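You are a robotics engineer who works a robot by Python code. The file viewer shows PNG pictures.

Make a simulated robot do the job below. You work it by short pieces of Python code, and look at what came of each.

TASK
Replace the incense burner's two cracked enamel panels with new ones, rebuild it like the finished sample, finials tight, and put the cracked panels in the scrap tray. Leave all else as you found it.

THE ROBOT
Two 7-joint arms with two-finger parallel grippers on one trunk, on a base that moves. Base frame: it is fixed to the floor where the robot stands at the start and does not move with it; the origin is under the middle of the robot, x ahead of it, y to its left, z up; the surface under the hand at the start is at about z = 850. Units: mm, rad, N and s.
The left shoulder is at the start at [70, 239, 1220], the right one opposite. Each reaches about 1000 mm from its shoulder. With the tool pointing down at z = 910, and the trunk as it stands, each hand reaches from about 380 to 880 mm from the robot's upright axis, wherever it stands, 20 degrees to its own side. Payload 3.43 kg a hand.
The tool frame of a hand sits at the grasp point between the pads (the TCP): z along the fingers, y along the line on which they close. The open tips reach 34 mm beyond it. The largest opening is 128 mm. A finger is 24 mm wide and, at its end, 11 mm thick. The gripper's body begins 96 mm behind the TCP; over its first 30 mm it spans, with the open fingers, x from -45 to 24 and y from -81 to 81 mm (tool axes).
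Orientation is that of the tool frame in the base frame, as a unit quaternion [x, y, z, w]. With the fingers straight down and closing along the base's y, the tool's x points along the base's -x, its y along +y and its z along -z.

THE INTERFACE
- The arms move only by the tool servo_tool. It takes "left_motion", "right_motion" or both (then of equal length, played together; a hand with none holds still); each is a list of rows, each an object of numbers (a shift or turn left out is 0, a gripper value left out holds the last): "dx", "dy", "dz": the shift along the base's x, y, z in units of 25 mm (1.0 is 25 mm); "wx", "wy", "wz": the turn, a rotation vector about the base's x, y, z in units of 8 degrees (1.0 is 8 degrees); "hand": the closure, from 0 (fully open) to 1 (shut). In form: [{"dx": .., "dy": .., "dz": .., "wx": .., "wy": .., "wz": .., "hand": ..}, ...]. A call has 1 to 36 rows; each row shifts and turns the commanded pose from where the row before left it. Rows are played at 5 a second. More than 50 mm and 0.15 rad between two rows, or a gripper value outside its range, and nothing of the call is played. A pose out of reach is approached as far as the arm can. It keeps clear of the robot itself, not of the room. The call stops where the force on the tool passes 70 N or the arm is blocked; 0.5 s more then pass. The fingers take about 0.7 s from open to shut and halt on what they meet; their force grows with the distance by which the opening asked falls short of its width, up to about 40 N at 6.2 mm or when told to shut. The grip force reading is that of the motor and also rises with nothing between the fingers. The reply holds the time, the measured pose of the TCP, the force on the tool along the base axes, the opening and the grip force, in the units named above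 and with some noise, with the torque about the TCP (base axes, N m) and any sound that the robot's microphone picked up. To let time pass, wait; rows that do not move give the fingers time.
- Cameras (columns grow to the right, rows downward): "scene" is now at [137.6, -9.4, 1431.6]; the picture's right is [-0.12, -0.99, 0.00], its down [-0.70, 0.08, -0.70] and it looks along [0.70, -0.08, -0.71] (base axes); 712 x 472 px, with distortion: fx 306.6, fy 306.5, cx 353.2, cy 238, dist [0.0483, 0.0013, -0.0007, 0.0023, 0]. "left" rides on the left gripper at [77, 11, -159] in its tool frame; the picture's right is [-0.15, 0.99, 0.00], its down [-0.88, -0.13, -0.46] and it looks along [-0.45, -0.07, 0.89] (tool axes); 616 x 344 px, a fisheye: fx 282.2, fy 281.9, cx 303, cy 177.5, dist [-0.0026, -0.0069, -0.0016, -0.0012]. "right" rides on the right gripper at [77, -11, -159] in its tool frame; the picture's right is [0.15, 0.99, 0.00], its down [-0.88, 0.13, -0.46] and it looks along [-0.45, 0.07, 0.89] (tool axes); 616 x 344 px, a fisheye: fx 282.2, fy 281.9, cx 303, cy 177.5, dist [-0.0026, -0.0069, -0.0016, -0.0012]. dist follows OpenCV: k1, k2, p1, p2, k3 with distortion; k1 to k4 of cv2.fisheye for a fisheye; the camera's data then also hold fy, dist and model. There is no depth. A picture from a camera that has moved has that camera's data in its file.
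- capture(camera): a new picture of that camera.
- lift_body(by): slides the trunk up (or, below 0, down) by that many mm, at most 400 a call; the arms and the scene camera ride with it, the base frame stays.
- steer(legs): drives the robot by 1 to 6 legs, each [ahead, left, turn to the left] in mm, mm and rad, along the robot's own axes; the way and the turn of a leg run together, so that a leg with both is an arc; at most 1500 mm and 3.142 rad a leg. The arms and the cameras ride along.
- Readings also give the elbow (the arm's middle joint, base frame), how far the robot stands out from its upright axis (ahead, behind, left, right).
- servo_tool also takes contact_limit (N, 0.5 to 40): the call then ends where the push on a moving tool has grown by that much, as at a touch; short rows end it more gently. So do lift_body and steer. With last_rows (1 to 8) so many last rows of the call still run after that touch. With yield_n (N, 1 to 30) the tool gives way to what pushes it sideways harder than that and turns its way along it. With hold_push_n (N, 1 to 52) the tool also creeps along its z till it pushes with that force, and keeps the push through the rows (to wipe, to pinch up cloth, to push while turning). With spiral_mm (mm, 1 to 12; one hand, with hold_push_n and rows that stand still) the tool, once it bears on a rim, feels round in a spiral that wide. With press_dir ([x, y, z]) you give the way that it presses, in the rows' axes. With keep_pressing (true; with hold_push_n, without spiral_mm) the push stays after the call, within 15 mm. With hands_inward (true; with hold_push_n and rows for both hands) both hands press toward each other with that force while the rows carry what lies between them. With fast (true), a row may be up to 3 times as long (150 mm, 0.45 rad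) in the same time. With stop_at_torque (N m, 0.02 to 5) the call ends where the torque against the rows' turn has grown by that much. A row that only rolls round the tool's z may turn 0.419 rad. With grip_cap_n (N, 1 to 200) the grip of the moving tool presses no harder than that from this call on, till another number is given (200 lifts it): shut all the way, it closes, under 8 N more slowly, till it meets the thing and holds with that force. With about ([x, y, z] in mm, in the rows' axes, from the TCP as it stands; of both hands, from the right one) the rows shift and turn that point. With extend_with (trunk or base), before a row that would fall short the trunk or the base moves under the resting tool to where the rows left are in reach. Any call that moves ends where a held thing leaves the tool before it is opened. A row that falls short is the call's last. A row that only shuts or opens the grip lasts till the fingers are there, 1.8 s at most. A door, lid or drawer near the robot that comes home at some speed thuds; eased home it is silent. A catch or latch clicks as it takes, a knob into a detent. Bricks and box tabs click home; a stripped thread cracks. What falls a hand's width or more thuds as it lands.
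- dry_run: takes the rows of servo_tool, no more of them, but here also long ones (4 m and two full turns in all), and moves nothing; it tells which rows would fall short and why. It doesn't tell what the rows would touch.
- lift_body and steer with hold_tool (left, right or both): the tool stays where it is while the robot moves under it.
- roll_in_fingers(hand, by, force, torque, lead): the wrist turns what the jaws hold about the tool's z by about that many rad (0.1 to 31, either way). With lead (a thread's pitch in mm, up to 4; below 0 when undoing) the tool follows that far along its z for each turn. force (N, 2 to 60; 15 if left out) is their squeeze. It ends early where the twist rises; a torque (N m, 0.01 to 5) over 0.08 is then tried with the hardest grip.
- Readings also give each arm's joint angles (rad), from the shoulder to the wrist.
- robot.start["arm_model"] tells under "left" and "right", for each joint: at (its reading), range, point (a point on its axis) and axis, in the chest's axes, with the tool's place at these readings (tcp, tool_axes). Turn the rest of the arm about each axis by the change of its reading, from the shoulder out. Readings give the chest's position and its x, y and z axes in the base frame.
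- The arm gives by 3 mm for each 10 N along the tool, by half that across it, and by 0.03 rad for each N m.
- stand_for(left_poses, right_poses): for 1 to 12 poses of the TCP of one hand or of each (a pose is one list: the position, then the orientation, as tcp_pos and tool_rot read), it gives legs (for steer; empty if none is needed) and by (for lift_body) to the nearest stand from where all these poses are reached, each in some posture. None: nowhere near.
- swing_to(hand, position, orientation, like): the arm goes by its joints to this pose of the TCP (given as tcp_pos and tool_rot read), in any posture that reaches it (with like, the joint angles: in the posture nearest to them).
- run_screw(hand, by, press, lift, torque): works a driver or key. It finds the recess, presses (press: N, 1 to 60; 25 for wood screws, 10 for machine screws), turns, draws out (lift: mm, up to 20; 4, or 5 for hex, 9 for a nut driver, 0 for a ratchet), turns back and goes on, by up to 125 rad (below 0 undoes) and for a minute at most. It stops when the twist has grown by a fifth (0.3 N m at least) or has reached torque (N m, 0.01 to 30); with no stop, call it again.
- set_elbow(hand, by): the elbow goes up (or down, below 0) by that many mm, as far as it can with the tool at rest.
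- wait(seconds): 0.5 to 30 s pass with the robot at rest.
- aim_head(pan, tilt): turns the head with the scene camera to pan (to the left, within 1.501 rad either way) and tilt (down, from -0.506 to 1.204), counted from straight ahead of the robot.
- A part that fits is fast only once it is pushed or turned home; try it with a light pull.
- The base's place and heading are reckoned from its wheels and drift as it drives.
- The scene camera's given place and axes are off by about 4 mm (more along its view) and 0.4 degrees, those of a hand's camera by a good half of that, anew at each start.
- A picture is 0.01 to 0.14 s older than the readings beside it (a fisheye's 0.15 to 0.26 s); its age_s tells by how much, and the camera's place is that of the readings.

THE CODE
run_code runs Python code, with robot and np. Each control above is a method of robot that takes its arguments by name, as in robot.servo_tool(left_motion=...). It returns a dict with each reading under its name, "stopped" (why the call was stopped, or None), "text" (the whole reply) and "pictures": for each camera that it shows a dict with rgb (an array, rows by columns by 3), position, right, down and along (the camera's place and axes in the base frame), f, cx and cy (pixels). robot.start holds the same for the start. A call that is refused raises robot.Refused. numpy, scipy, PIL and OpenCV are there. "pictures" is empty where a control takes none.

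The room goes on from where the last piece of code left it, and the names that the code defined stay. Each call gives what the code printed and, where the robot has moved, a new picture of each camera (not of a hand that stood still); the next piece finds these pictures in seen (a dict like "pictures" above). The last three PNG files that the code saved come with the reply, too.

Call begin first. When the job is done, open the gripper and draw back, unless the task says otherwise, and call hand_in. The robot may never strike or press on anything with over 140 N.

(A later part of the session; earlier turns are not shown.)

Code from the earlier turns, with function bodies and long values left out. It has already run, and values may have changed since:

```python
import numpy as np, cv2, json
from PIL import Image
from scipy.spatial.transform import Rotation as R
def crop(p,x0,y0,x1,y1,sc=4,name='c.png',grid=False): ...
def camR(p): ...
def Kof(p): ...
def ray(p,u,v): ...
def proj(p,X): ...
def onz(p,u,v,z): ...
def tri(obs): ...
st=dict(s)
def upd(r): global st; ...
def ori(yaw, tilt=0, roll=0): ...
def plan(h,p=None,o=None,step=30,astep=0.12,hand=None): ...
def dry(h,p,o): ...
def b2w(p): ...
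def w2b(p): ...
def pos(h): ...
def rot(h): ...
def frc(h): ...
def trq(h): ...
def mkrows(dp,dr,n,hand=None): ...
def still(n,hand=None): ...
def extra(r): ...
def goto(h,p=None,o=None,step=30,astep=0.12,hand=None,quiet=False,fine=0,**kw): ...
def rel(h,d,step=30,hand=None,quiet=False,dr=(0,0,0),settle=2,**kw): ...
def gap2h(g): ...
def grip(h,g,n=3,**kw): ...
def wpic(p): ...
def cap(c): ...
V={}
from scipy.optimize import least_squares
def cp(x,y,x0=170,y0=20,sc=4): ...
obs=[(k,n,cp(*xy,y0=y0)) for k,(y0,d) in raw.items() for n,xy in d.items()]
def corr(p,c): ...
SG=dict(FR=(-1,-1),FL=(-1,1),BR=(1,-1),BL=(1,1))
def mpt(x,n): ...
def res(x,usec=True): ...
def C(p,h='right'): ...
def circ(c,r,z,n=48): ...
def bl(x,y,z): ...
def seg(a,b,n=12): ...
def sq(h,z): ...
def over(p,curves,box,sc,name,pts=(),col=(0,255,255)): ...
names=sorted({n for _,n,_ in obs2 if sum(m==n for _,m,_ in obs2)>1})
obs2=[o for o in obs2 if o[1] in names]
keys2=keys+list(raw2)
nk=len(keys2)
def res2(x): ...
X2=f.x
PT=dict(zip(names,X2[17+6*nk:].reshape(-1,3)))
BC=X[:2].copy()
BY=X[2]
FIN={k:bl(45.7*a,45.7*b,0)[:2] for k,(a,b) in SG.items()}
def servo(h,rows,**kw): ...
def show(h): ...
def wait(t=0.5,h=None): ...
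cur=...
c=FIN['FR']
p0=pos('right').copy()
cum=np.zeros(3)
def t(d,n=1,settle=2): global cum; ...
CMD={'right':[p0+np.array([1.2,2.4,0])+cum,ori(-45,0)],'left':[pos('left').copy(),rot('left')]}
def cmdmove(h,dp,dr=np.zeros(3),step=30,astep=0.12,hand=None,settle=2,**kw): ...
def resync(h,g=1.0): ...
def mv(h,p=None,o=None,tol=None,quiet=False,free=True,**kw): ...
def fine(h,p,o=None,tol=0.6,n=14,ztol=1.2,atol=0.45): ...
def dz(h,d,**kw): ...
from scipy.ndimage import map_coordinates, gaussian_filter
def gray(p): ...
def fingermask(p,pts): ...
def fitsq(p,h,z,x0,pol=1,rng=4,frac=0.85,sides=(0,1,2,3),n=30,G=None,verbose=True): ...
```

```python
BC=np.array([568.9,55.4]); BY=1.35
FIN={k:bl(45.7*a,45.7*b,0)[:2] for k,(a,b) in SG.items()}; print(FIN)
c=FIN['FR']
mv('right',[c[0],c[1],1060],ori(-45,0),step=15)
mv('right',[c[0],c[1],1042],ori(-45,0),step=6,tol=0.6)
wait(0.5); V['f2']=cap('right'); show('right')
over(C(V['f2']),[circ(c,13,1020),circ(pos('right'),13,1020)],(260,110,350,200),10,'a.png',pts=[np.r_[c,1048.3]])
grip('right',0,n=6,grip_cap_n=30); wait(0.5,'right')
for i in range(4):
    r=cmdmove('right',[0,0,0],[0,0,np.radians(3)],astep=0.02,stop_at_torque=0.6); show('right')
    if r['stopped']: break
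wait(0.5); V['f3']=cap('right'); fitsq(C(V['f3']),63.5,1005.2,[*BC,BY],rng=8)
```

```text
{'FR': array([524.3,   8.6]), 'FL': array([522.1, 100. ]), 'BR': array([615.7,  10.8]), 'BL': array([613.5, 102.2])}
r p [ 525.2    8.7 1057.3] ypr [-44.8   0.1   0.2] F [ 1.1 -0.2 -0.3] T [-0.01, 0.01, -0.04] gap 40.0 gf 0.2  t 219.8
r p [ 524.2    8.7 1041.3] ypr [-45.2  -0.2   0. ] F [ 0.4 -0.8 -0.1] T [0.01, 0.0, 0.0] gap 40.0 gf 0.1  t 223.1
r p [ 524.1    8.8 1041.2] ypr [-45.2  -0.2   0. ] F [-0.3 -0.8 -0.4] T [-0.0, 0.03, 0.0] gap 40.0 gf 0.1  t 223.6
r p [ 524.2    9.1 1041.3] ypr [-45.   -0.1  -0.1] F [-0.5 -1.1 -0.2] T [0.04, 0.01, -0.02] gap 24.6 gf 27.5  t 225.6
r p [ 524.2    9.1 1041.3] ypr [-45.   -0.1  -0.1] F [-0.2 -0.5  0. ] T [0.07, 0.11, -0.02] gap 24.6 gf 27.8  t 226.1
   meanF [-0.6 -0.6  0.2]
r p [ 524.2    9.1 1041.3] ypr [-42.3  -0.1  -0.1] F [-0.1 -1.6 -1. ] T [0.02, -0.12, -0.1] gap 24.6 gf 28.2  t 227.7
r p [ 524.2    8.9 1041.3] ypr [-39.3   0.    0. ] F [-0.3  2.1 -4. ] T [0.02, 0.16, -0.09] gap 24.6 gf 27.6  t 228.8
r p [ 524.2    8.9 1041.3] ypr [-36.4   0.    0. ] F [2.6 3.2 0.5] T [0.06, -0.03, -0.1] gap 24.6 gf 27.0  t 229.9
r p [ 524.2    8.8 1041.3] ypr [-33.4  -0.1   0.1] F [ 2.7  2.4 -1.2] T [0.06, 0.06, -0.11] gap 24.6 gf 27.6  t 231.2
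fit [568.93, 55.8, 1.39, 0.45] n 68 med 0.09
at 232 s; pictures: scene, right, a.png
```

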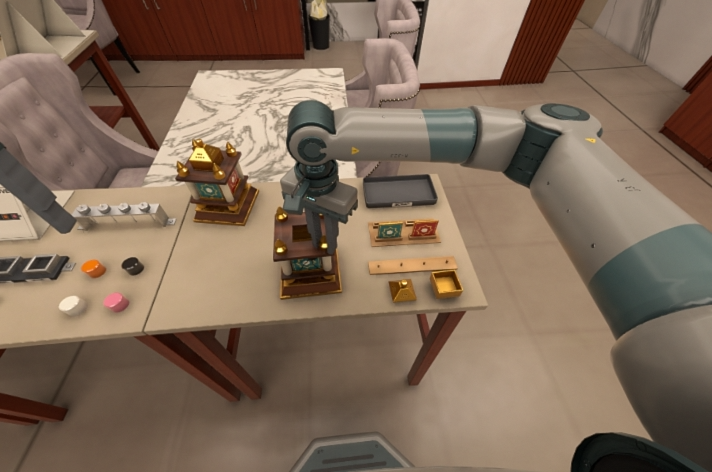

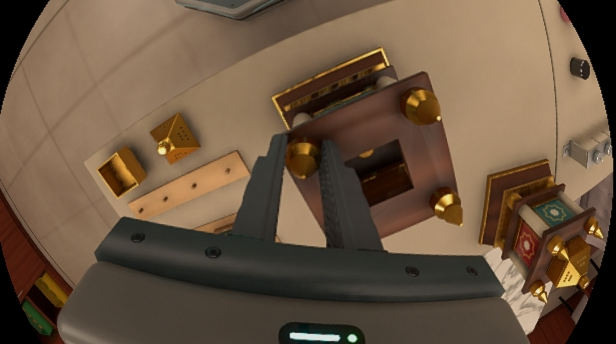

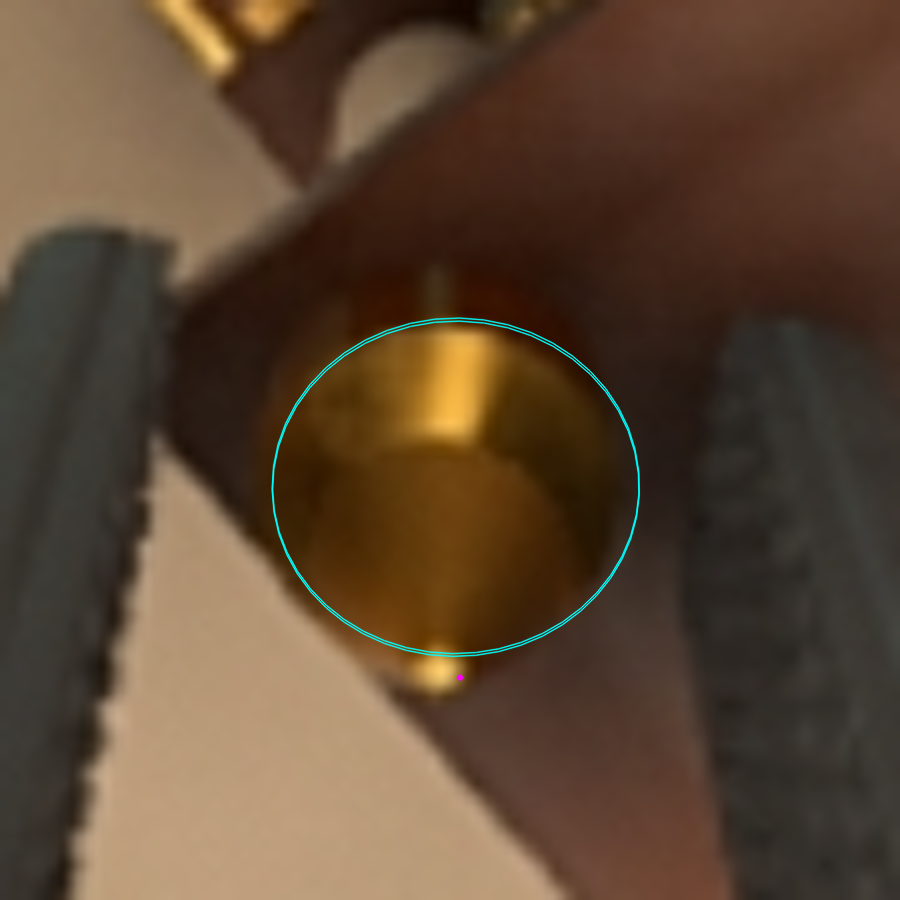

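```python
fitsq(C(V['f2']),63.5,1005.2,[*BC,BY],rng=8)
r=upd(robot.roll_in_fingers(hand='right',by=-6.28,force=20,lead=-1.5)); extra(r); show('right')
wait(0.5,'right'); V['f4']=cap('right'); fitsq(C(V['f4']),63.5,1005.2,[*BC,BY],rng=8)
over(C(V['f4']),[circ(c,13,1020)],(260,110,350,200),10,'a.png',pts=[np.r_[c,1048.3]])
crop(cap('scene'),260,190,360,305,8,'b.png')
```

```text
fit [566.66, 54.77, 1.46, 0.6] n 79 med 0.07
  >> fingers rolled: -6.283
  >> strokes: 4
r p [ 525.2    8.6 1042.9] ypr [-33.1   0.1   0.2] F [ 0.3  0.1 -0.7] T [0.01, 0.01, 0.0] gap 39.0 gf 0.0  t 263.8
r p [ 525.2    8.6 1042.9] ypr [-33.1   0.1   0.2] F [-0.3  0.1 -0.1] T [0.0, -0.01, 0.01] gap 39.0 gf 0.1  t 264.3
   meanF [-0.2 -0.1  0.2]
fit [566.94, 53.84, 1.43, 0.62] n 76 med 0.1
at 264 s; pictures: scene, right, a.png, b.png
```

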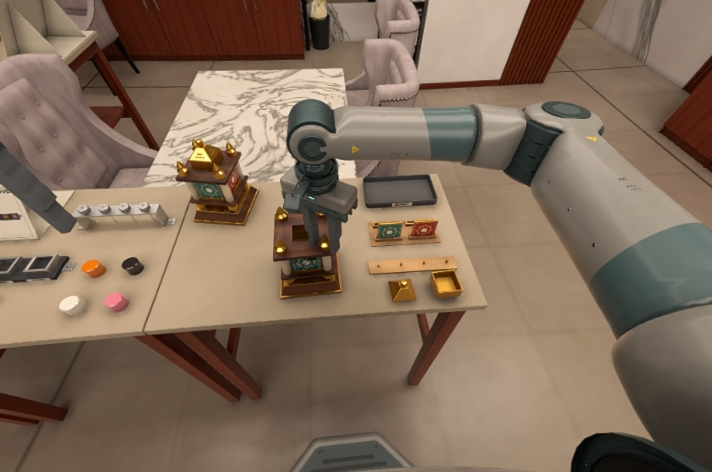

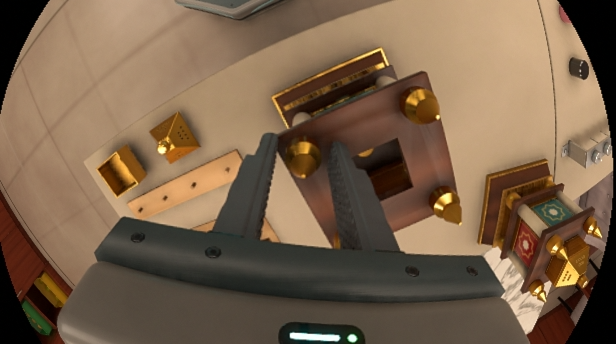

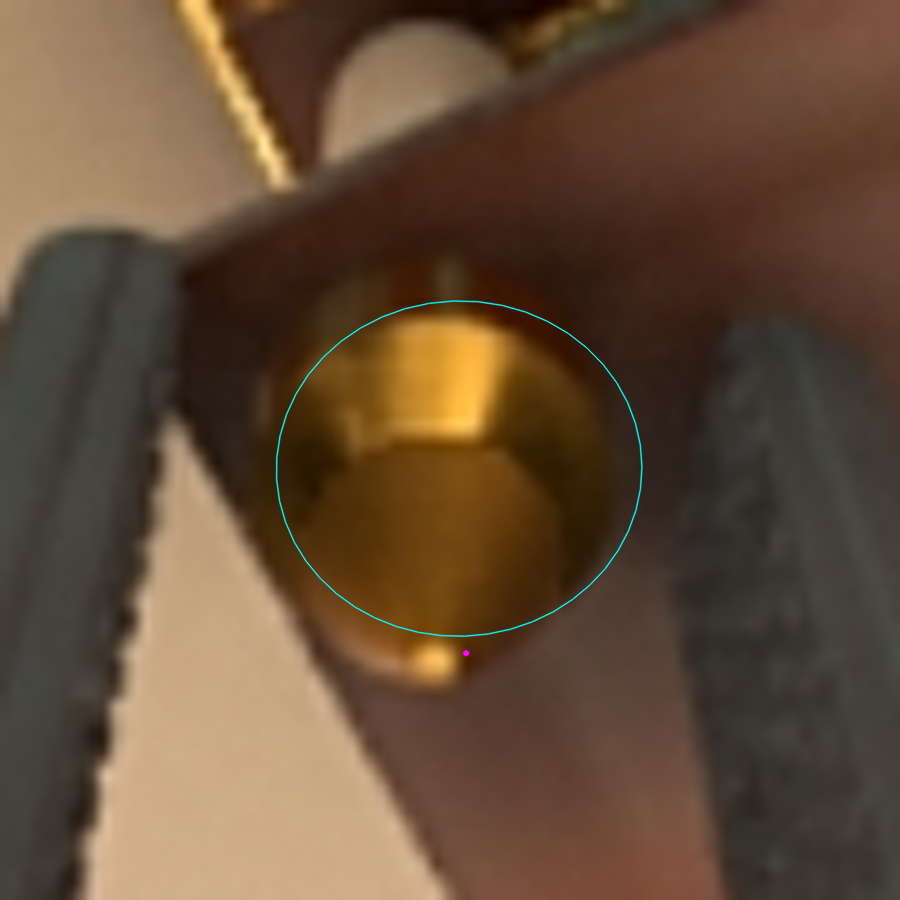

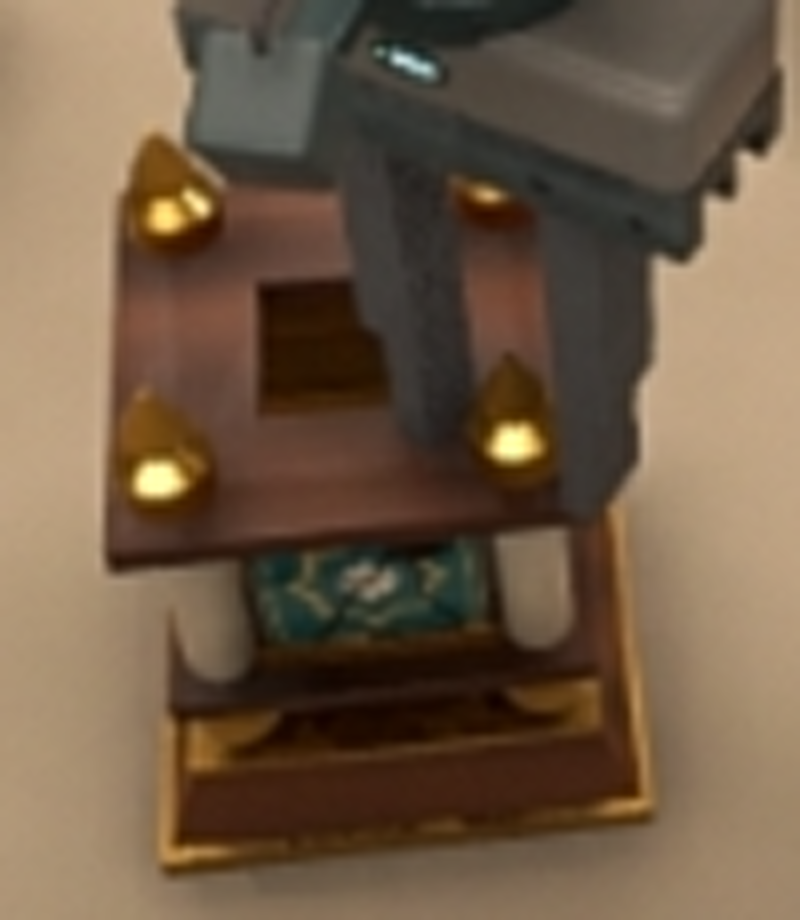

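```python
r=upd(robot.roll_in_fingers(hand='right',by=-25,force=20,lead=-1.5)); extra(r); show('right')
wait(0.5,'right'); V['f5']=cap('right'); fitsq(C(V['f5']),63.5,1005.2,[*BC,BY],rng=8)
over(C(V['f5']),[circ(c,13,1020)],(260,110,350,200),10,'a.png',pts=[np.r_[c,1048.3]])
crop(cap('scene'),260,190,360,305,8,'b.png')
```

```text
>> fingers rolled: -17.279
  >> strokes: 7
r p [ 524.7    8.6 1046.7] ypr [56.7  0.5  0. ] F [-0.6 -0.3 -0.7] T [-0.01, -0.0, -0.01] gap 39.0 gf 0.2  t 333.2
r p [ 524.6    8.6 1046.7] ypr [56.7  0.5  0. ] F [-0.6 -1.1 -0.1] T [0.02, -0.02, 0.0] gap 39.0 gf 0.1  t 333.7
   meanF [-0.3  0.1 -0.1]
fit [561.93, 46.21, 1.98, -7.01] n 10 med 0.13
at 334 s; pictures: scene, right, a.png, b.png
```

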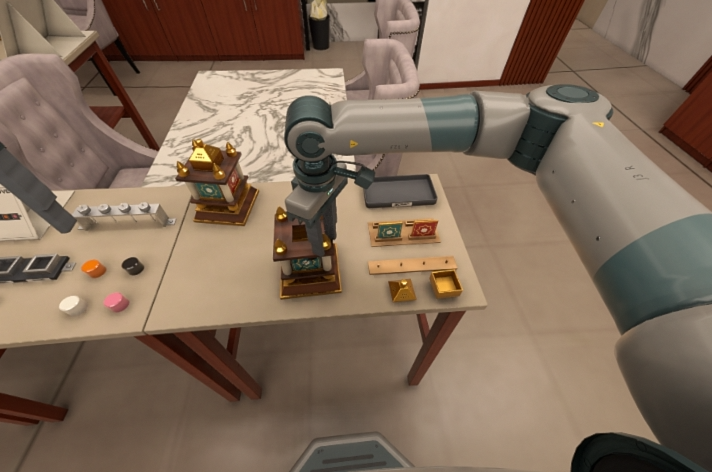

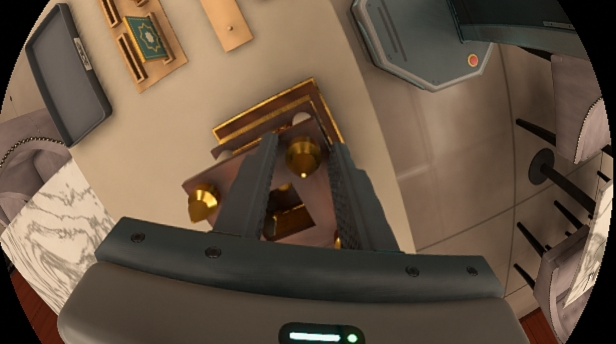

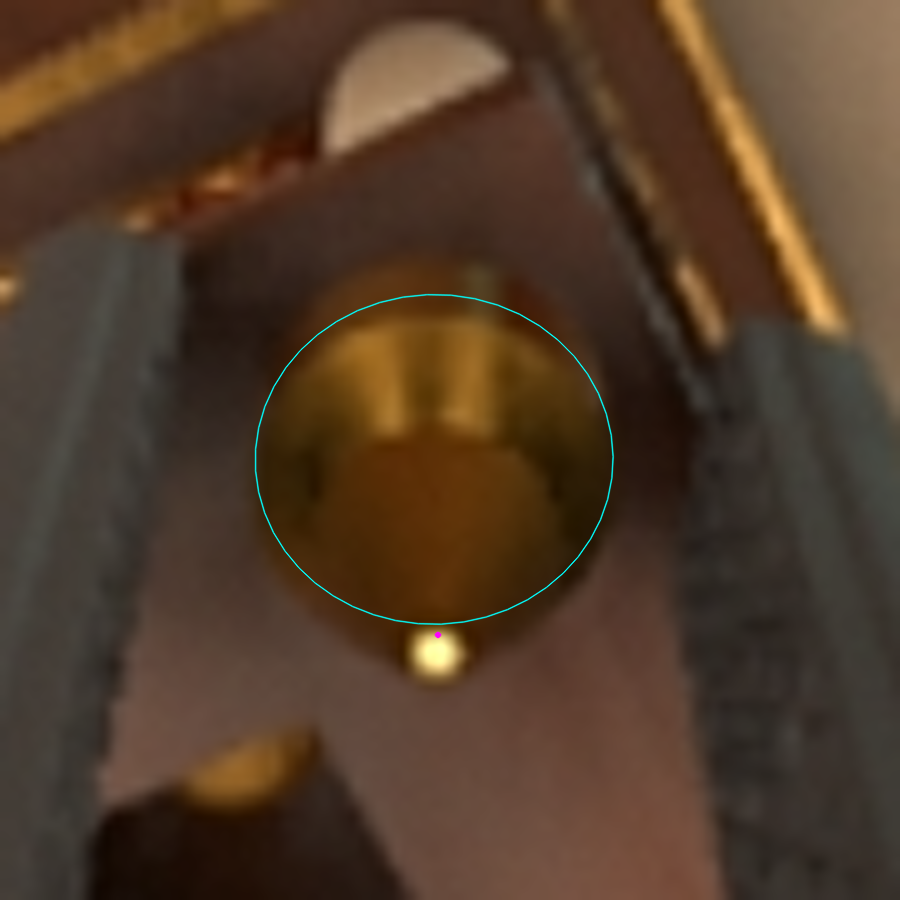

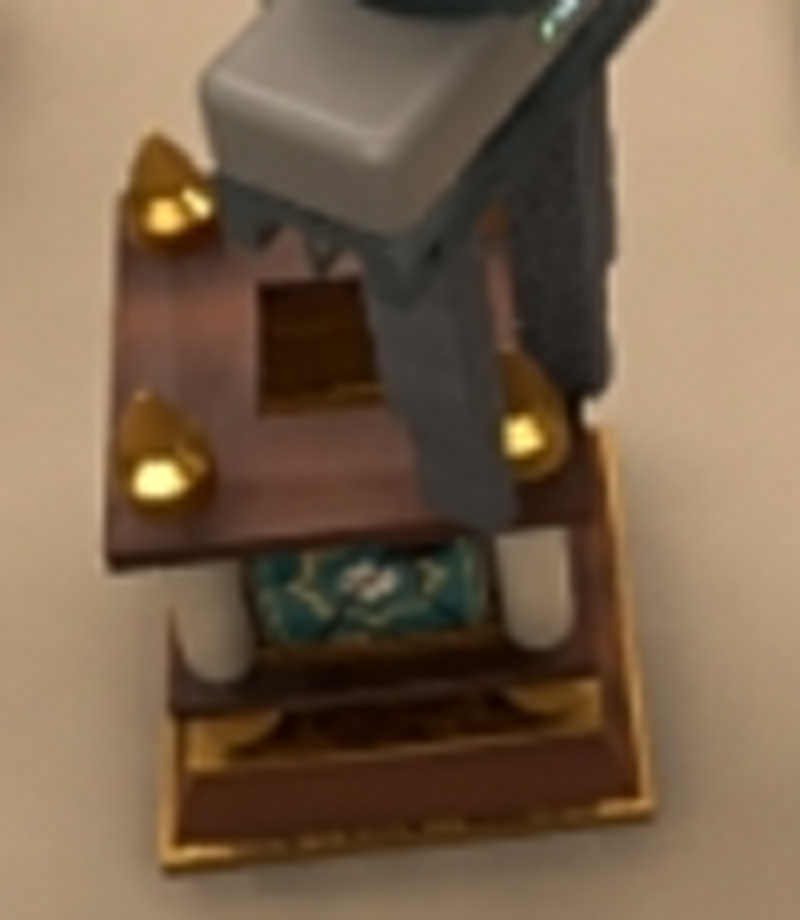

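```python
r=upd(robot.roll_in_fingers(hand='right',by=-25,force=20,lead=-1.0)); print(r['text']); show('right')
wait(0.5,'right'); V['f6']=cap('right')
over(C(V['f6']),[circ(c,13,1020)],(260,110,350,200),10,'a.png',pts=[np.r_[c,1048.3]])
crop(cap('scene'),260,190,360,305,8,'b.png')
```

```text
t: 383.9
left_tcp_pos: [905.0, 382.2, 1230.3]
left_tool_rot: [0.382, 0.924, -0.001, 0.0]
left_contact_force: [-0.7, 0.0, 0.2]
left_wrist_torque: [0.01, 0.0, -0.01]
left_finger_gap: 128.1
left_gripper_force: 0.0
left_joint angles: [1.508, 1.267, -1.044, 2.105, -1.34, 1.977, -2.255]
left_elbow: [900.1, 691.1, 1327.1]
right_tcp_pos: [666.7, 37.3, 1053.1]
right_tool_rot: [-0.13, 0.992, 0.0, -0.005]
right_contact_force: [-0.4, -0.3, -0.2]
right_wrist_torque: [-0.01, -0.02, 0.03]
right_finger_gap: 25.1
right_gripper_force: 18.4
right_joint angles: [1.485, 0.267, -1.546, 1.834, -1.649, 1.6, -2.632]
right_elbow: [400.0, -172.8, 1287.4]
trunk travel left (down, up): [-802.0, 138.0]
robot x, y, heading: [288.9, 402.0, -0.793]
stands out: [598.0, 299.0, 722.0, 376.0]
chest position: [290.1, 402.7, 1321.2]
chest axes: [[0.7016, -0.7126, -0.0038], [0.7126, 0.7016, -0.0017], [0.0039, -0.0015, 1.0]]
head pan, tilt: [-0.098, 0.902]
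fingers rolled: -9.442
strokes: 6
stopped: it has come off its thread and is still held
r p [ 525.     9.2 1053.1] ypr [59.9  0.6  0.1] F [-0.1 -0.5 -0.2] T [0.01, -0.02, 0.03] gap 25.1 gf 18.4 STOP t 383.9
r p [ 525.     8.6 1053.1] ypr [59.9  0.7  0.2] F [ 0.5 -0.4  0.1] T [-0.05, 0.01, -0.01] gap 25.1 gf 30.6  t 384.4
   meanF [-0.1 -0.1 -0.6]
at 384 s; pictures: scene, right, a.png, b.png
```

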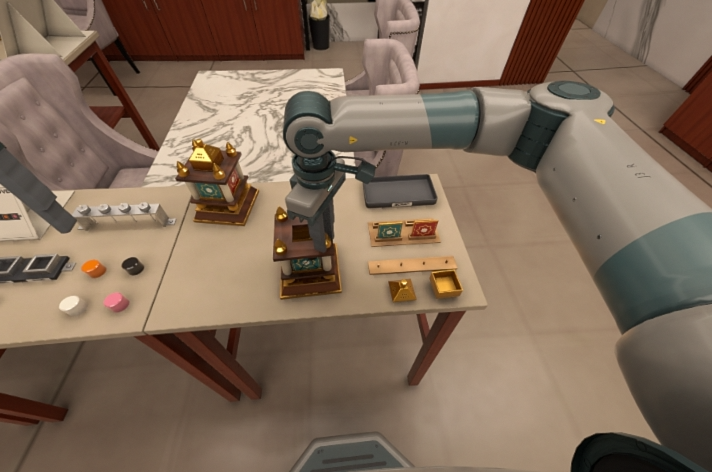

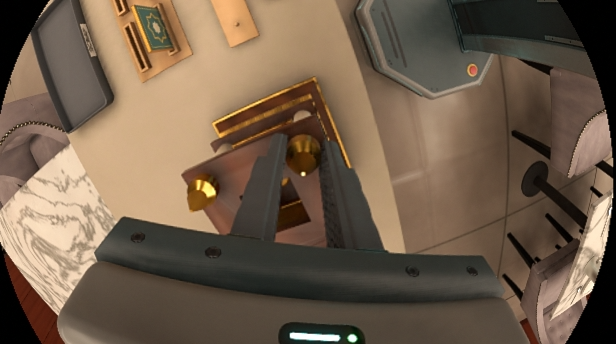

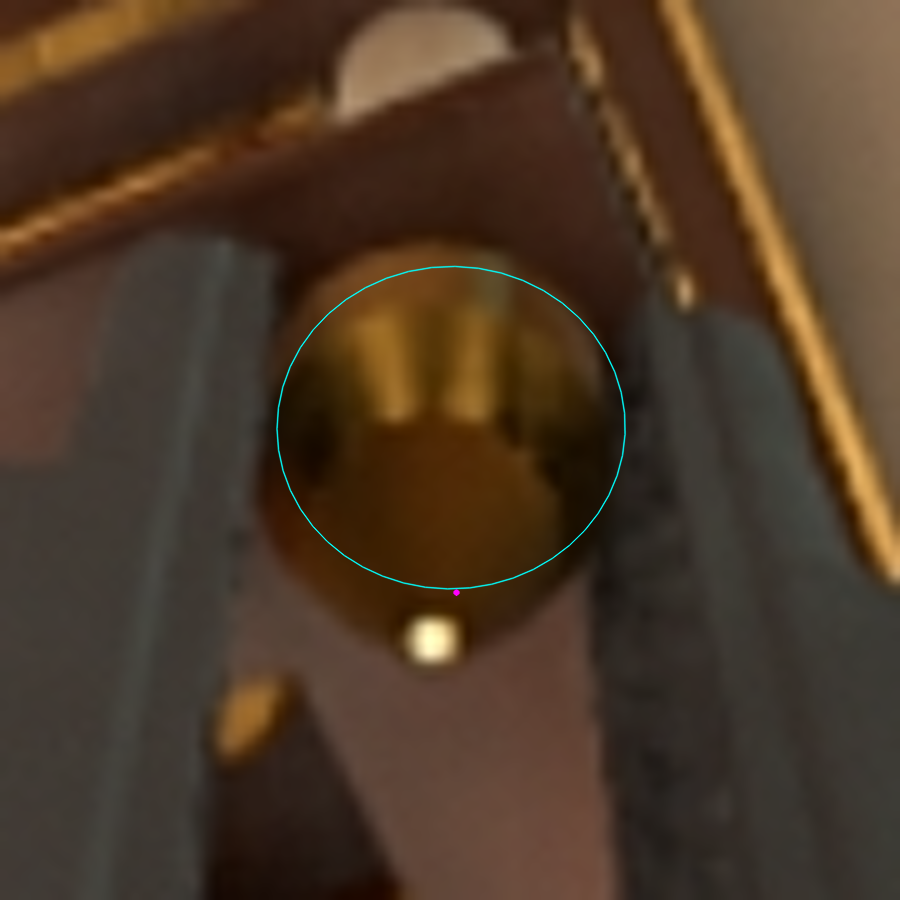

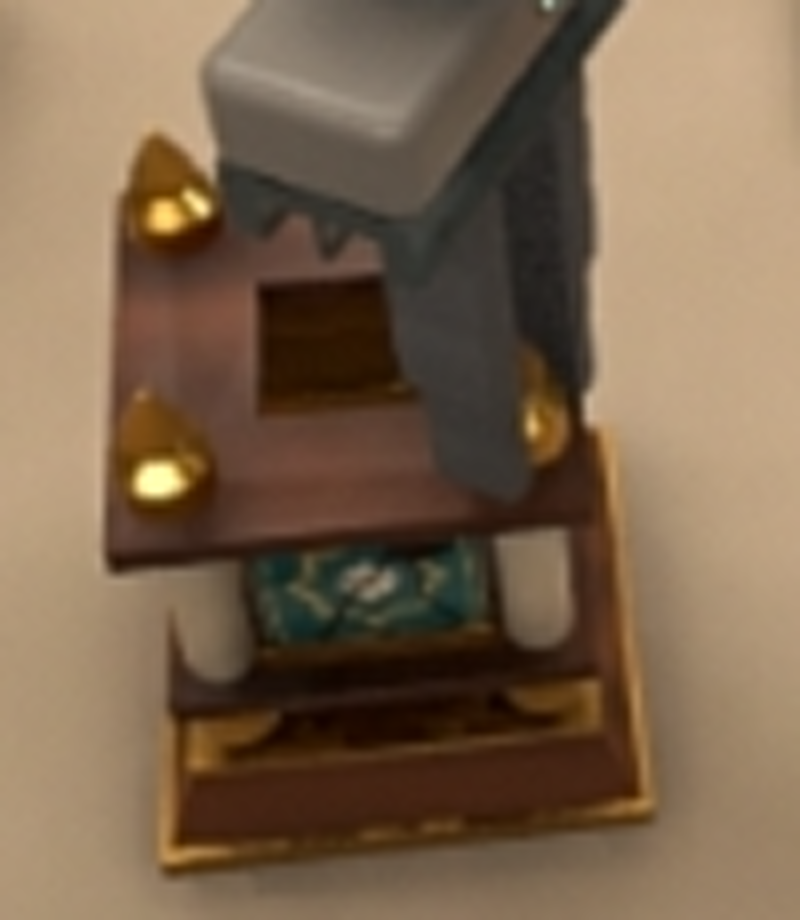

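```python
CMD['right']=[np.r_[c,pos('right')[2]],ori(60,0)]
dz('right',15,step=2,contact_limit=5)
dz('right',40,step=10)
mv('right',[c[0]-5,c[1],1110],ori(BY,0),tol=1)
wait(); V['f7']=cap('right'); crop(V['f7'],240,60,390,200,7,'a.png')
P1=PT['P1']
mv('right',[P1[0],P1[1],1110],ori(0,0))
mv('right',[P1[0],P1[1],950],ori(0,0),step=20,tol=0.7)
wait(); V['f8']=cap('right')
over(C(V['f8']),[circ(PT[k],2.5,z) for k in ('P1','P2','P3','P4') for z in (855,867)],(130,70,370,200),5,'b.png')
```

```text
r p [ 524.1    9.1 1068.3] ypr [59.9  0.7  0.2] F [-0.6 -0.1 -1. ] T [0.01, -0.01, -0.01] gap 25.1 gf 30.3  t 386.9
r p [ 525.     8.6 1108.9] ypr [59.9  0.7  0.2] F [ 0.1 -0.2 -0.1] T [0.04, 0.01, 0.01] gap 25.1 gf 31.3  t 388.2
r p [ 518.7    9.3 1110. ] ypr [1.4 0.1 0.3] F [-0.4  0.3 -0.5] T [-0.05, 0.01, 0.0] gap 25.1 gf 31.0  t 392.6
r p [ 560.4 -120.4 1109.9] ypr [ 0.1  0.2 -0.1] F [ 0.1  0.6 -0.4] T [-0.01, 0.01, 0.01] gap 25.1 gf 31.3  t 394.9
r p [ 558.3 -124.3  949.2] ypr [-0.  -0.2  0.3] F [ 0.1 -0.2 -1.2] T [0.02, -0.06, 0.0] gap 25.1 gf 31.1  t 401.3
at 402 s; pictures: scene, right, a.png, b.png
```

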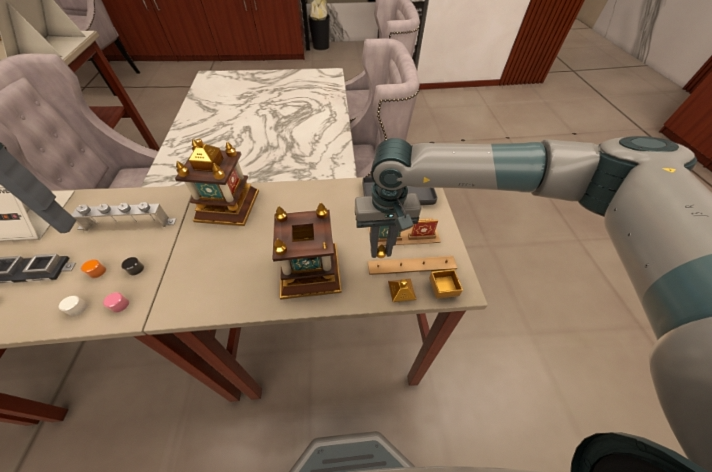

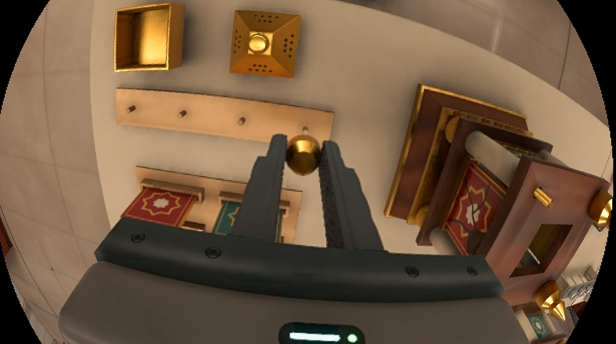

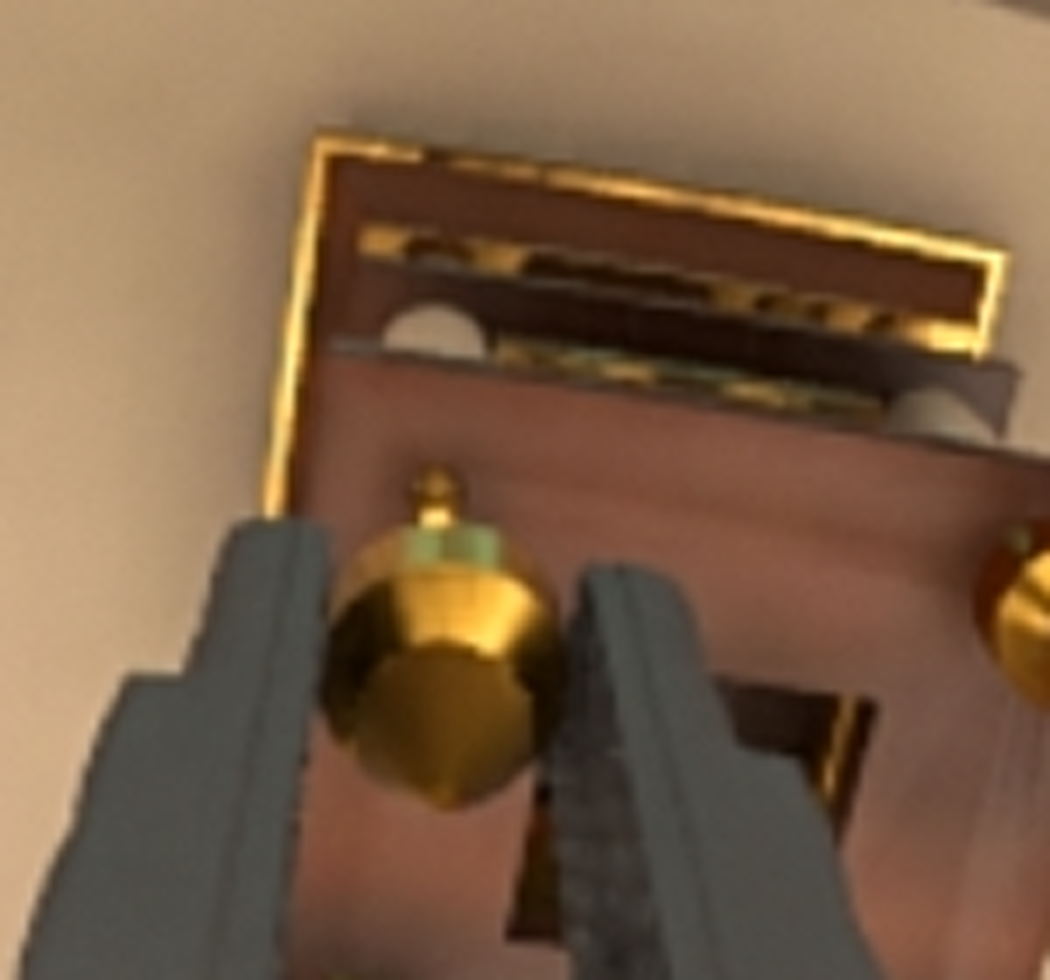

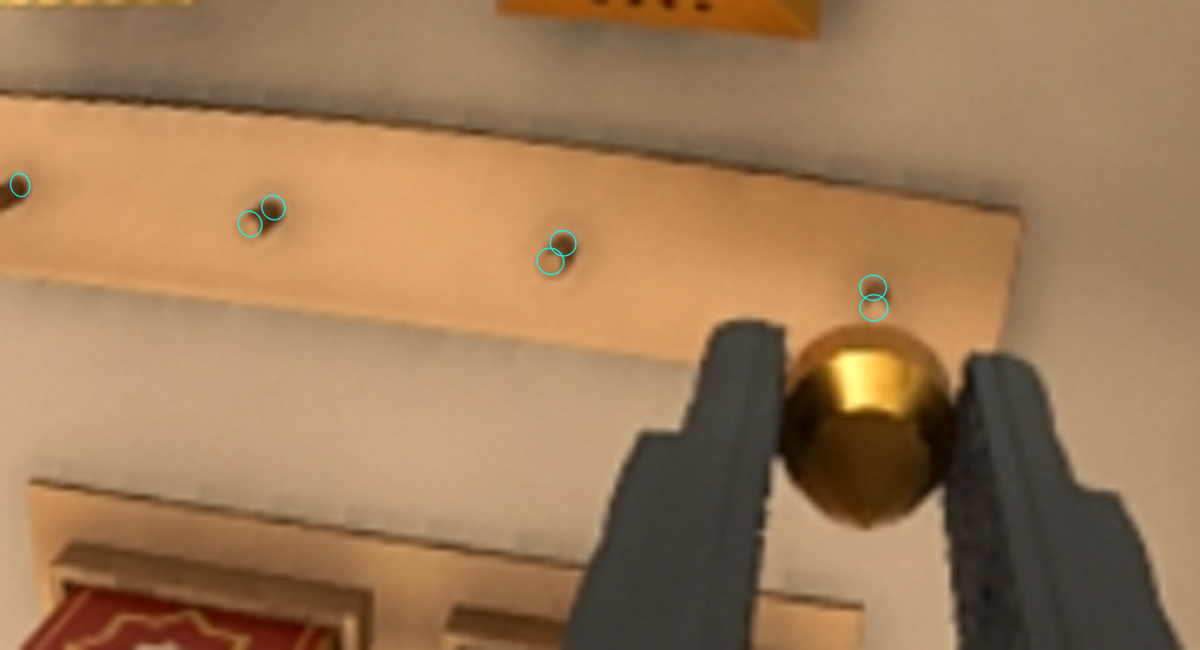

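```python
def toolpt(p,l): return p['tp']+p['tr'].apply(np.array(l,float))
def tcirc(p,x,y,z,r):
    a=np.linspace(0,2*np.pi,49); return toolpt(p,np.c_[x+r*np.cos(a),y+r*np.sin(a),np.full(49,z)])
ims=[]
for k in ('f3','f6','f7','f8'):
    p=C(V[k]); zb=36 if k=='f3' else 39
    over(p,[tcirc(p,0,0,zb,13),tcirc(p,0,0,zb-15,13)],(275,125,335,185),10,'t.png',pts=[toolpt(p,[0,0,zb-43])]); ims.append(np.array(Image.open('t.png')))
Image.fromarray(np.vstack([np.hstack(ims[:2]),np.hstack(ims[2:])])).save('a.png')
import os; os.remove('t.png')
p=V['f8']; print(p['tr'].inv().apply(p['position']-p['tp']), p['tr'].inv().apply(C(p)['position']-p['tp']))
```

```text
[  76.1  -11.9 -159.9] [  78.7  -13.8 -161.4]
at 402 s; pictures: a.png
```

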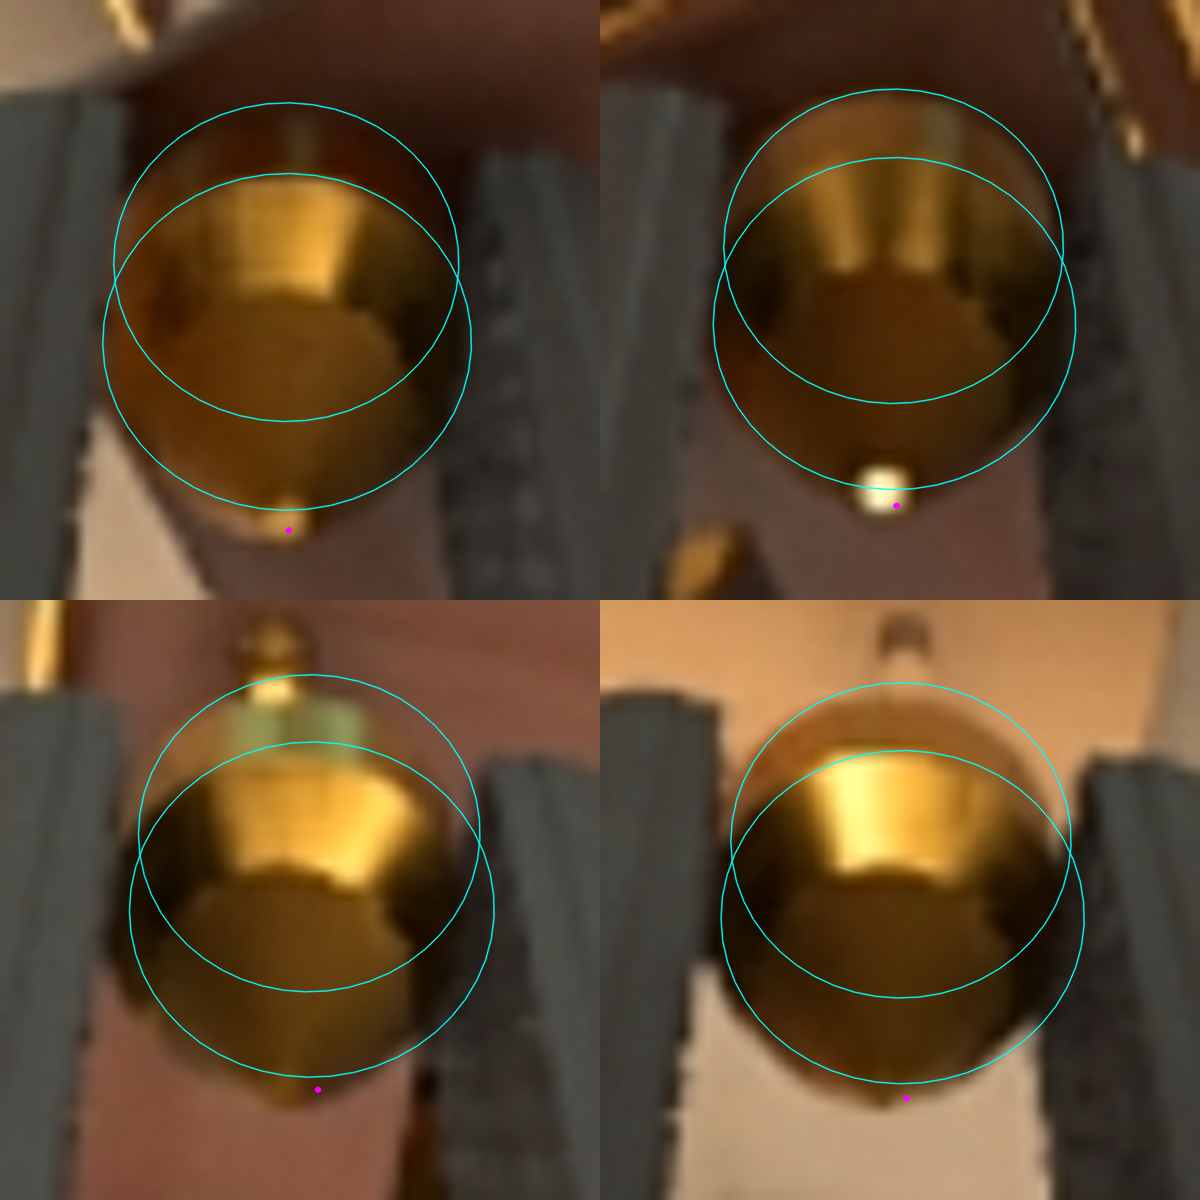

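```python
np.set_printoptions(precision=2)
ref=None
for k,p in V.items():
    if 'tp' in p and k[0]!='l':
        M=p['tr'].inv().as_matrix()@camR(p).T
        if ref is None: ref=M
        print(k,p['tr'].inv().apply(p['position']-p['tp']),np.degrees(R.from_matrix(M@ref.T).as_rotvec()))
r=robot.capture(camera='right'); print(r.keys()); print(r['text'])
np.set_printoptions(precision=1)
```

```text
r0 [  75.94  -11.57 -160.09] [0. 0. 0.]
r1 [  77.49  -12.62 -158.2 ] [-0.22  0.1  -0.13]
r2 [  75.86  -13.56 -157.54] [-0.2   0.02  0.03]
r3 [  77.75  -13.49 -159.8 ] [-0.2  -0.   -0.01]
r4 [  76.12  -12.86 -159.08] [-0.2  -0.06 -0.09]
r5 [  74.92  -10.96 -160.24] [-0.05 -0.03 -0.03]
r6 [  75.7   -11.22 -158.4 ] [-0.15  0.12  0.  ]
r7 [  76.14  -11.13 -158.98] [-0.08  0.08  0.03]
r8 [  75.69   -9.96 -159.33] [-0.12  0.06 -0.  ]
r9 [  76.34   -9.78 -159.96] [-0.21  0.13 -0.07]
r10 [  75.93  -10.92 -160.15] [-0.15  0.06  0.04]
p1 [  76.48  -11.39 -159.2 ] [-0.01  0.09 -0.07]
p2 [  76.73  -12.7  -158.11] [-0.27 -0.04  0.05]
p3 [  75.17  -10.74 -160.25] [-0.22  0.13  0.02]
p4 [  75.55  -12.15 -160.52] [-0.27 -0.04 -0.09]
p5 [  76.26   -9.48 -160.25] [-0.12 -0.05 -0.14]
k [  75.68  -11.46 -159.2 ] [-0.06  0.17 -0.15]
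k2 [  76.21  -11.98 -159.35] [-0.16  0.18 -0.07]
c1 [  76.3   -12.93 -159.48] [-0.28 -0.04  0.05]
c2 [  77.32  -12.12 -158.8 ] [-0.22  0.02 -0.18]
c3 [  77.22  -12.   -158.6 ] [-0.16 -0.03 -0.02]
c4 [  76.93  -12.41 -159.37] [-0.29  0.09 -0.05]
c5 [  75.97  -11.33 -159.56] [-0.17  0.24 -0.05]
c6 [  74.83  -11.43 -158.71] [-0.17  0.19  0.07]
f1 [  76.12  -12.93 -159.05] [-0.19  0.01 -0.15]
f2 [  76.11  -11.92 -160.42] [-0.08  0.16  0.  ]
f3 [  76.89  -10.73 -159.32] [-0.14 -0.04  0.04]
f4 [  76.51  -13.06 -159.65] [-0.18 -0.03 -0.1 ]
f5 [  76.59  -10.92 -160.3 ] [-0.31  0.11  0.  ]
f6 [  76.93  -11.19 -159.96] [-0.04 -0.04 -0.11]
f7 [  74.76  -12.63 -159.44] [-0.19  0.15 -0.08]
f8 [  76.07  -11.88 -159.88] [-0.12  0.03 -0.09]
dict_keys(['stopped', 'text', 'taken', 'pictures'])
taken
at 402 s; pictures: none, as the robot has not moved
```

```python
rk=[k for k,p in V.items() if 'tp' in p and k[0]!='l']
MT=np.mean([V[k]['tr'].inv().apply(V[k]['position']-V[k]['tp']) for k in rk],0)
MR=R.from_matrix([V[k]['tr'].inv().as_matrix()@camR(V[k]).T for k in rk]).mean()
def fromtcp(p):
    q=dict(p); q['position']=p['tp']+p['tr'].apply(MT); M=(p['tr']*MR).as_matrix().T
    q['right'],q['down'],q['along']=M; return q
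np.set_printoptions(precision=2)
out={}
for nm,fn in (('given',lambda p:p),('tcp',fromtcp)):
    VV={k:fn(V[k]) for k in keys2}
    def res3(x):
        c=x[11:17]; o=[]
        P={k:corr(corr(VV[k],c),x[17+6*i:23+6*i]) for i,k in enumerate(keys2)}
        pts=x[17+6*nk:].reshape(-1,3)
        for k,n,uv in obs: o+=list((proj(P[k],mpt(x,n))[0]-uv)/0.25)
        for k,n,uv in obs2: o+=list((proj(P[k],pts[names.index(n)])[0]-uv)/0.25)
        o+=list(c[:3]/2)+list(c[3:]/4)
        o+=list(x[17:17+6*nk]/np.tile([.5,.5,.5,1,1,1],nk))
        return np.array(o)
    f=least_squares(res3,X2); out[nm]=f.x
    print(nm,'cost',f.cost,f.x[:17]); print(f.x[17:17+6*nk].reshape(-1,6).std(0))
np.set_printoptions(precision=1)
```

```text
given cost 118.50070363446255 [ 569.01   55.61    1.32   63.28 1005.22   45.6  1048.16   28.51 1039.43
   73.52  863.99   -1.33   -1.93   -1.7     6.64   -4.2    -0.66]
[0.3  0.36 0.41 0.72 0.62 0.45]
tcp cost 127.56223209365486 [ 569.13   55.68    1.16   63.18 1003.6    45.53 1046.42   28.48 1037.72
   73.34  863.     -0.21   -2.54    0.28    6.69   -2.36   -3.22]
[0.42 0.39 0.5  0.77 0.52 0.59]
at 402 s; pictures: none, as the robot has not moved
```

```python
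np.set_printoptions(precision=2)
VV={k:fromtcp(V[k]) for k in keys2}
fo=[((1,-1),cp(193,428)),((-1,-1),cp(192,545)),((1,1),cp(878,524)),((-1,1),cp(849,626))]
def res4(x):
    c=x[11:17]; o=[]
    P={k:corr(corr(VV[k],c),x[17+6*i:23+6*i]) for i,k in enumerate(keys2)}
    pts=x[17+6*nk:-1].reshape(-1,3)
    for k,n,uv in obs: o+=list((proj(P[k],mpt(x,n))[0]-uv)/0.25)
    for k,n,uv in obs2: o+=list((proj(P[k],pts[names.index(n)])[0]-uv)/0.25)
    o+=list(c[:3]/2)+list(c[3:]/4)
    o+=list(x[17:17+6*nk]/np.tile([.7,.7,.7,1,1,1],nk))
    q=corr(VV['r9'],c)
    for (a,b),uv in fo: o+=list((proj(q,toolpt(q,[a*x[-1],b*64,34]))[0]-uv)/0.5)
    return np.array(o)
f=least_squares(res4,np.r_[out['tcp'],12]); X4=f.x
print(f.cost,X4[:17],X4[-1],f.fun[-8:]*.5)
np.set_printoptions(precision=1)
CT_=X4[11:17].copy()
def CT(p): return corr(fromtcp(p),CT_)
PT2=dict(zip(names,X4[17+6*nk:-1].reshape(-1,3))); print(PT2)
ims=[]
for k in ('f3','f6','f7','f8'):
    p=CT(V[k]); zb=36 if k=='f3' else 39
    over(p,[tcirc(p,0,0,zb,13),tcirc(p,0,0,zb-15,13)],(275,125,335,185),10,'t.png',pts=[toolpt(p,[0,0,zb-43])]); ims.append(np.array(Image.open('t.png')))
Image.fromarray(np.vstack([np.hstack(ims[:2]),np.hstack(ims[2:])])).save('a.png'); os.remove('t.png')
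```

```text
122.48690380063222 [ 569.17   55.62    1.11   63.01 1003.9    45.4  1046.64   28.39 1037.95
   73.16  863.48   -0.1    -2.25    0.92    6.29   -1.95   -3.95] 11.339104756521637 [ 0.37  0.46 -0.14 -0.46  0.09 -0.34 -0.22  0.55]
{'Gl': array([ 648.3, -133.8,  922.2]), 'Gr': array([ 647.1, -195.7,  922.6]), 'P1': array([ 559.8, -123.2,  866.6]), 'P2': array([ 558.5, -182.1,  866. ]), 'P3': array([ 556.8, -240.8,  865.7]), 'P4': array([ 555.5, -300.1,  865.8]), 'Rl': array([ 645.9, -227.4,  922.6]), 'Rr': array([ 644.8, -289.4,  922.6]), 'kBL': array([ 717. , -117.4,  853.7]), 'kBR': array([ 713. , -308.6,  854.6]), 'kFL': array([ 629.6, -115.5,  853.2]), 'kFR': array([ 624.6, -306.2,  854. ]), 'oBR': array([ 574.3, -325.8,  853.2]), 'oFR': array([ 535.9, -324. ,  855.1])}
at 402 s; pictures: a.png
```

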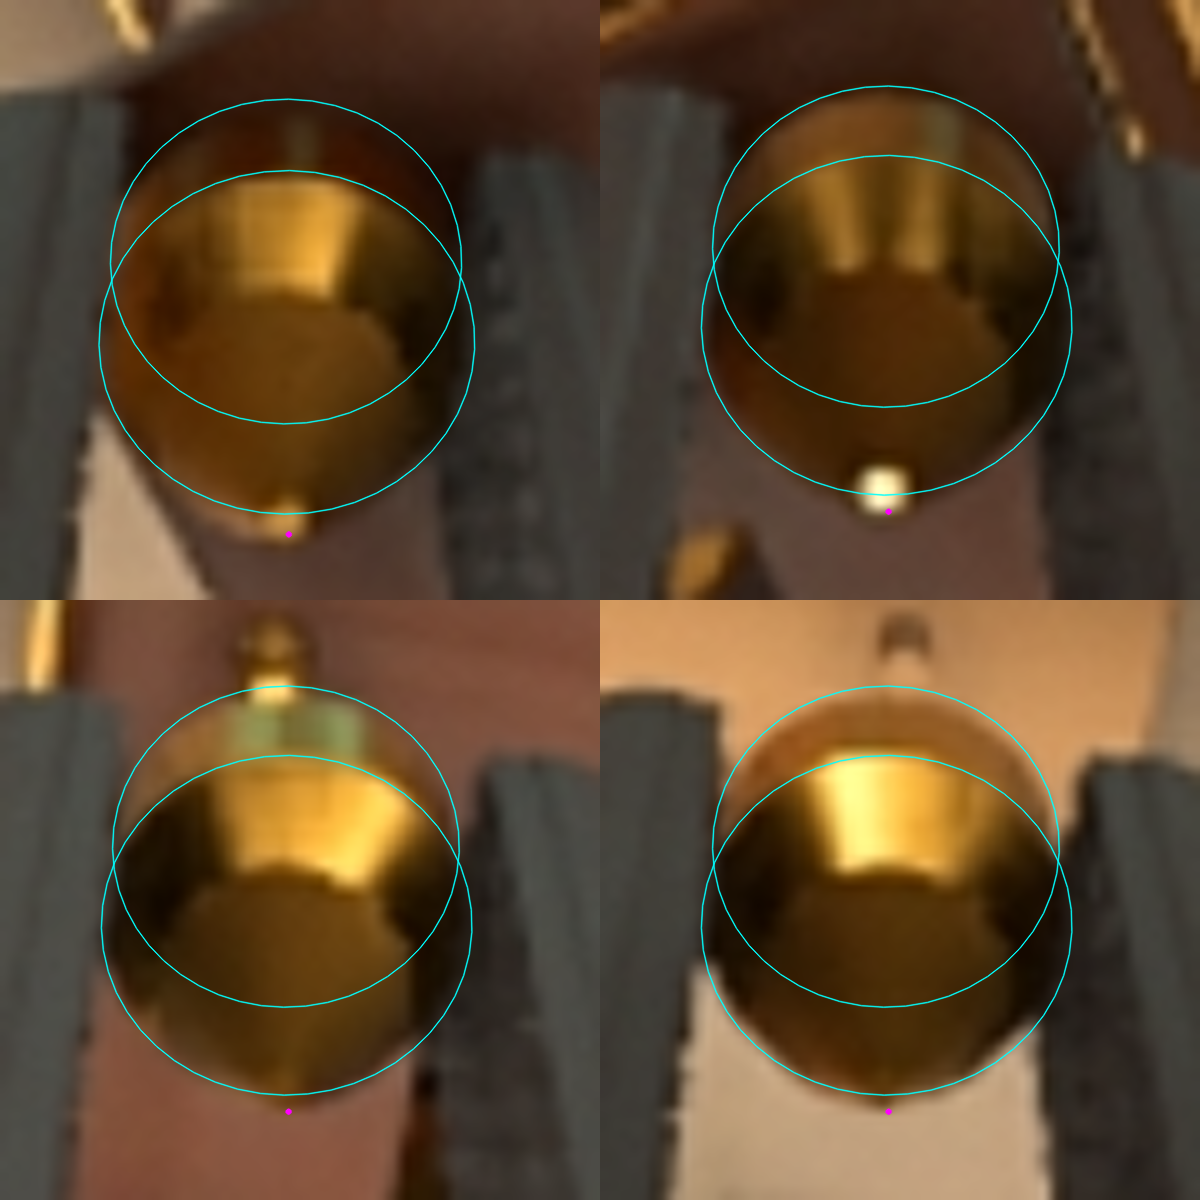

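```python
def darkblob(p,X3,rad=7):
    G=gray(p); q=proj(p,X3)[0]; u,v=np.round(q).astype(int)
    w=G[v-rad:v+rad+1,u-rad:u+rad+1]; bg=np.percentile(w,70); d=np.clip(bg-w-0.35*(bg-w.min()),0,None)
    yy,xx=np.mgrid[v-rad:v+rad+1,u-rad:u+rad+1]
    return (d*xx).sum()/d.sum(),(d*yy).sum()/d.sum()
p=CT(V['f8'])
top=onz(p,*cp(874,306,130,70,5),866.3); print('P1 top',top,'tcp',p['tp'])
for k in ('P2','P3'):
    print(k,onz(p,*darkblob(p,np.r_[PT2[k][:2],859]),860),PT2[k])
over(p,[circ(top,2.5,z) for z in (854,866.3)]+[circ(PT2['P2'],2.5,z) for z in (854,866.3)],(225,105,335,160),10,'a.png')
mv('right',[top[0],top[1],912],ori(0,0),step=10,tol=0.5)
dz('right',-24,step=1,settle=0,contact_limit=3); wait(0.5,'right')
```

```text
P1 top [ 557.9 -122.6  866.3] tcp [ 558.3 -124.3  949.1]
P2 [ 556.4 -179.9  860. ] [ 558.5 -182.1  866. ]
P3 [ 555.3 -238.5  860. ] [ 556.8 -240.8  865.7]
r p [ 557.9 -122.8  912.5] ypr [-0.2  0.1  0.1] F [-0.1 -0.5 -0.5] T [0.01, -0.02, -0.02] gap 25.1 gf 31.3  t 406.6
  >> stopped in row 16 (right hand): the force on the tool changed by as much as was asked; the commanded pose now lies on the row's line, as far along as the tool got
r p [ 559.6 -123.2  898.2] ypr [ 0.2  0.1 -0. ] F [ 0.6  0.9 -0.4] T [0.06, -0.05, 0.0] gap 25.1 gf 30.8 STOP t 410.4
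r p [ 559.4 -123.1  898.5] ypr [ 0.2 -0.1  0.1] F [ 2.2  2.2 -2.7] T [0.07, -0.1, 0.02] gap 25.1 gf 31.1  t 410.9
   meanF [ 1.7  1.4 -1.7]
at 411 s; pictures: scene, right, a.png
```

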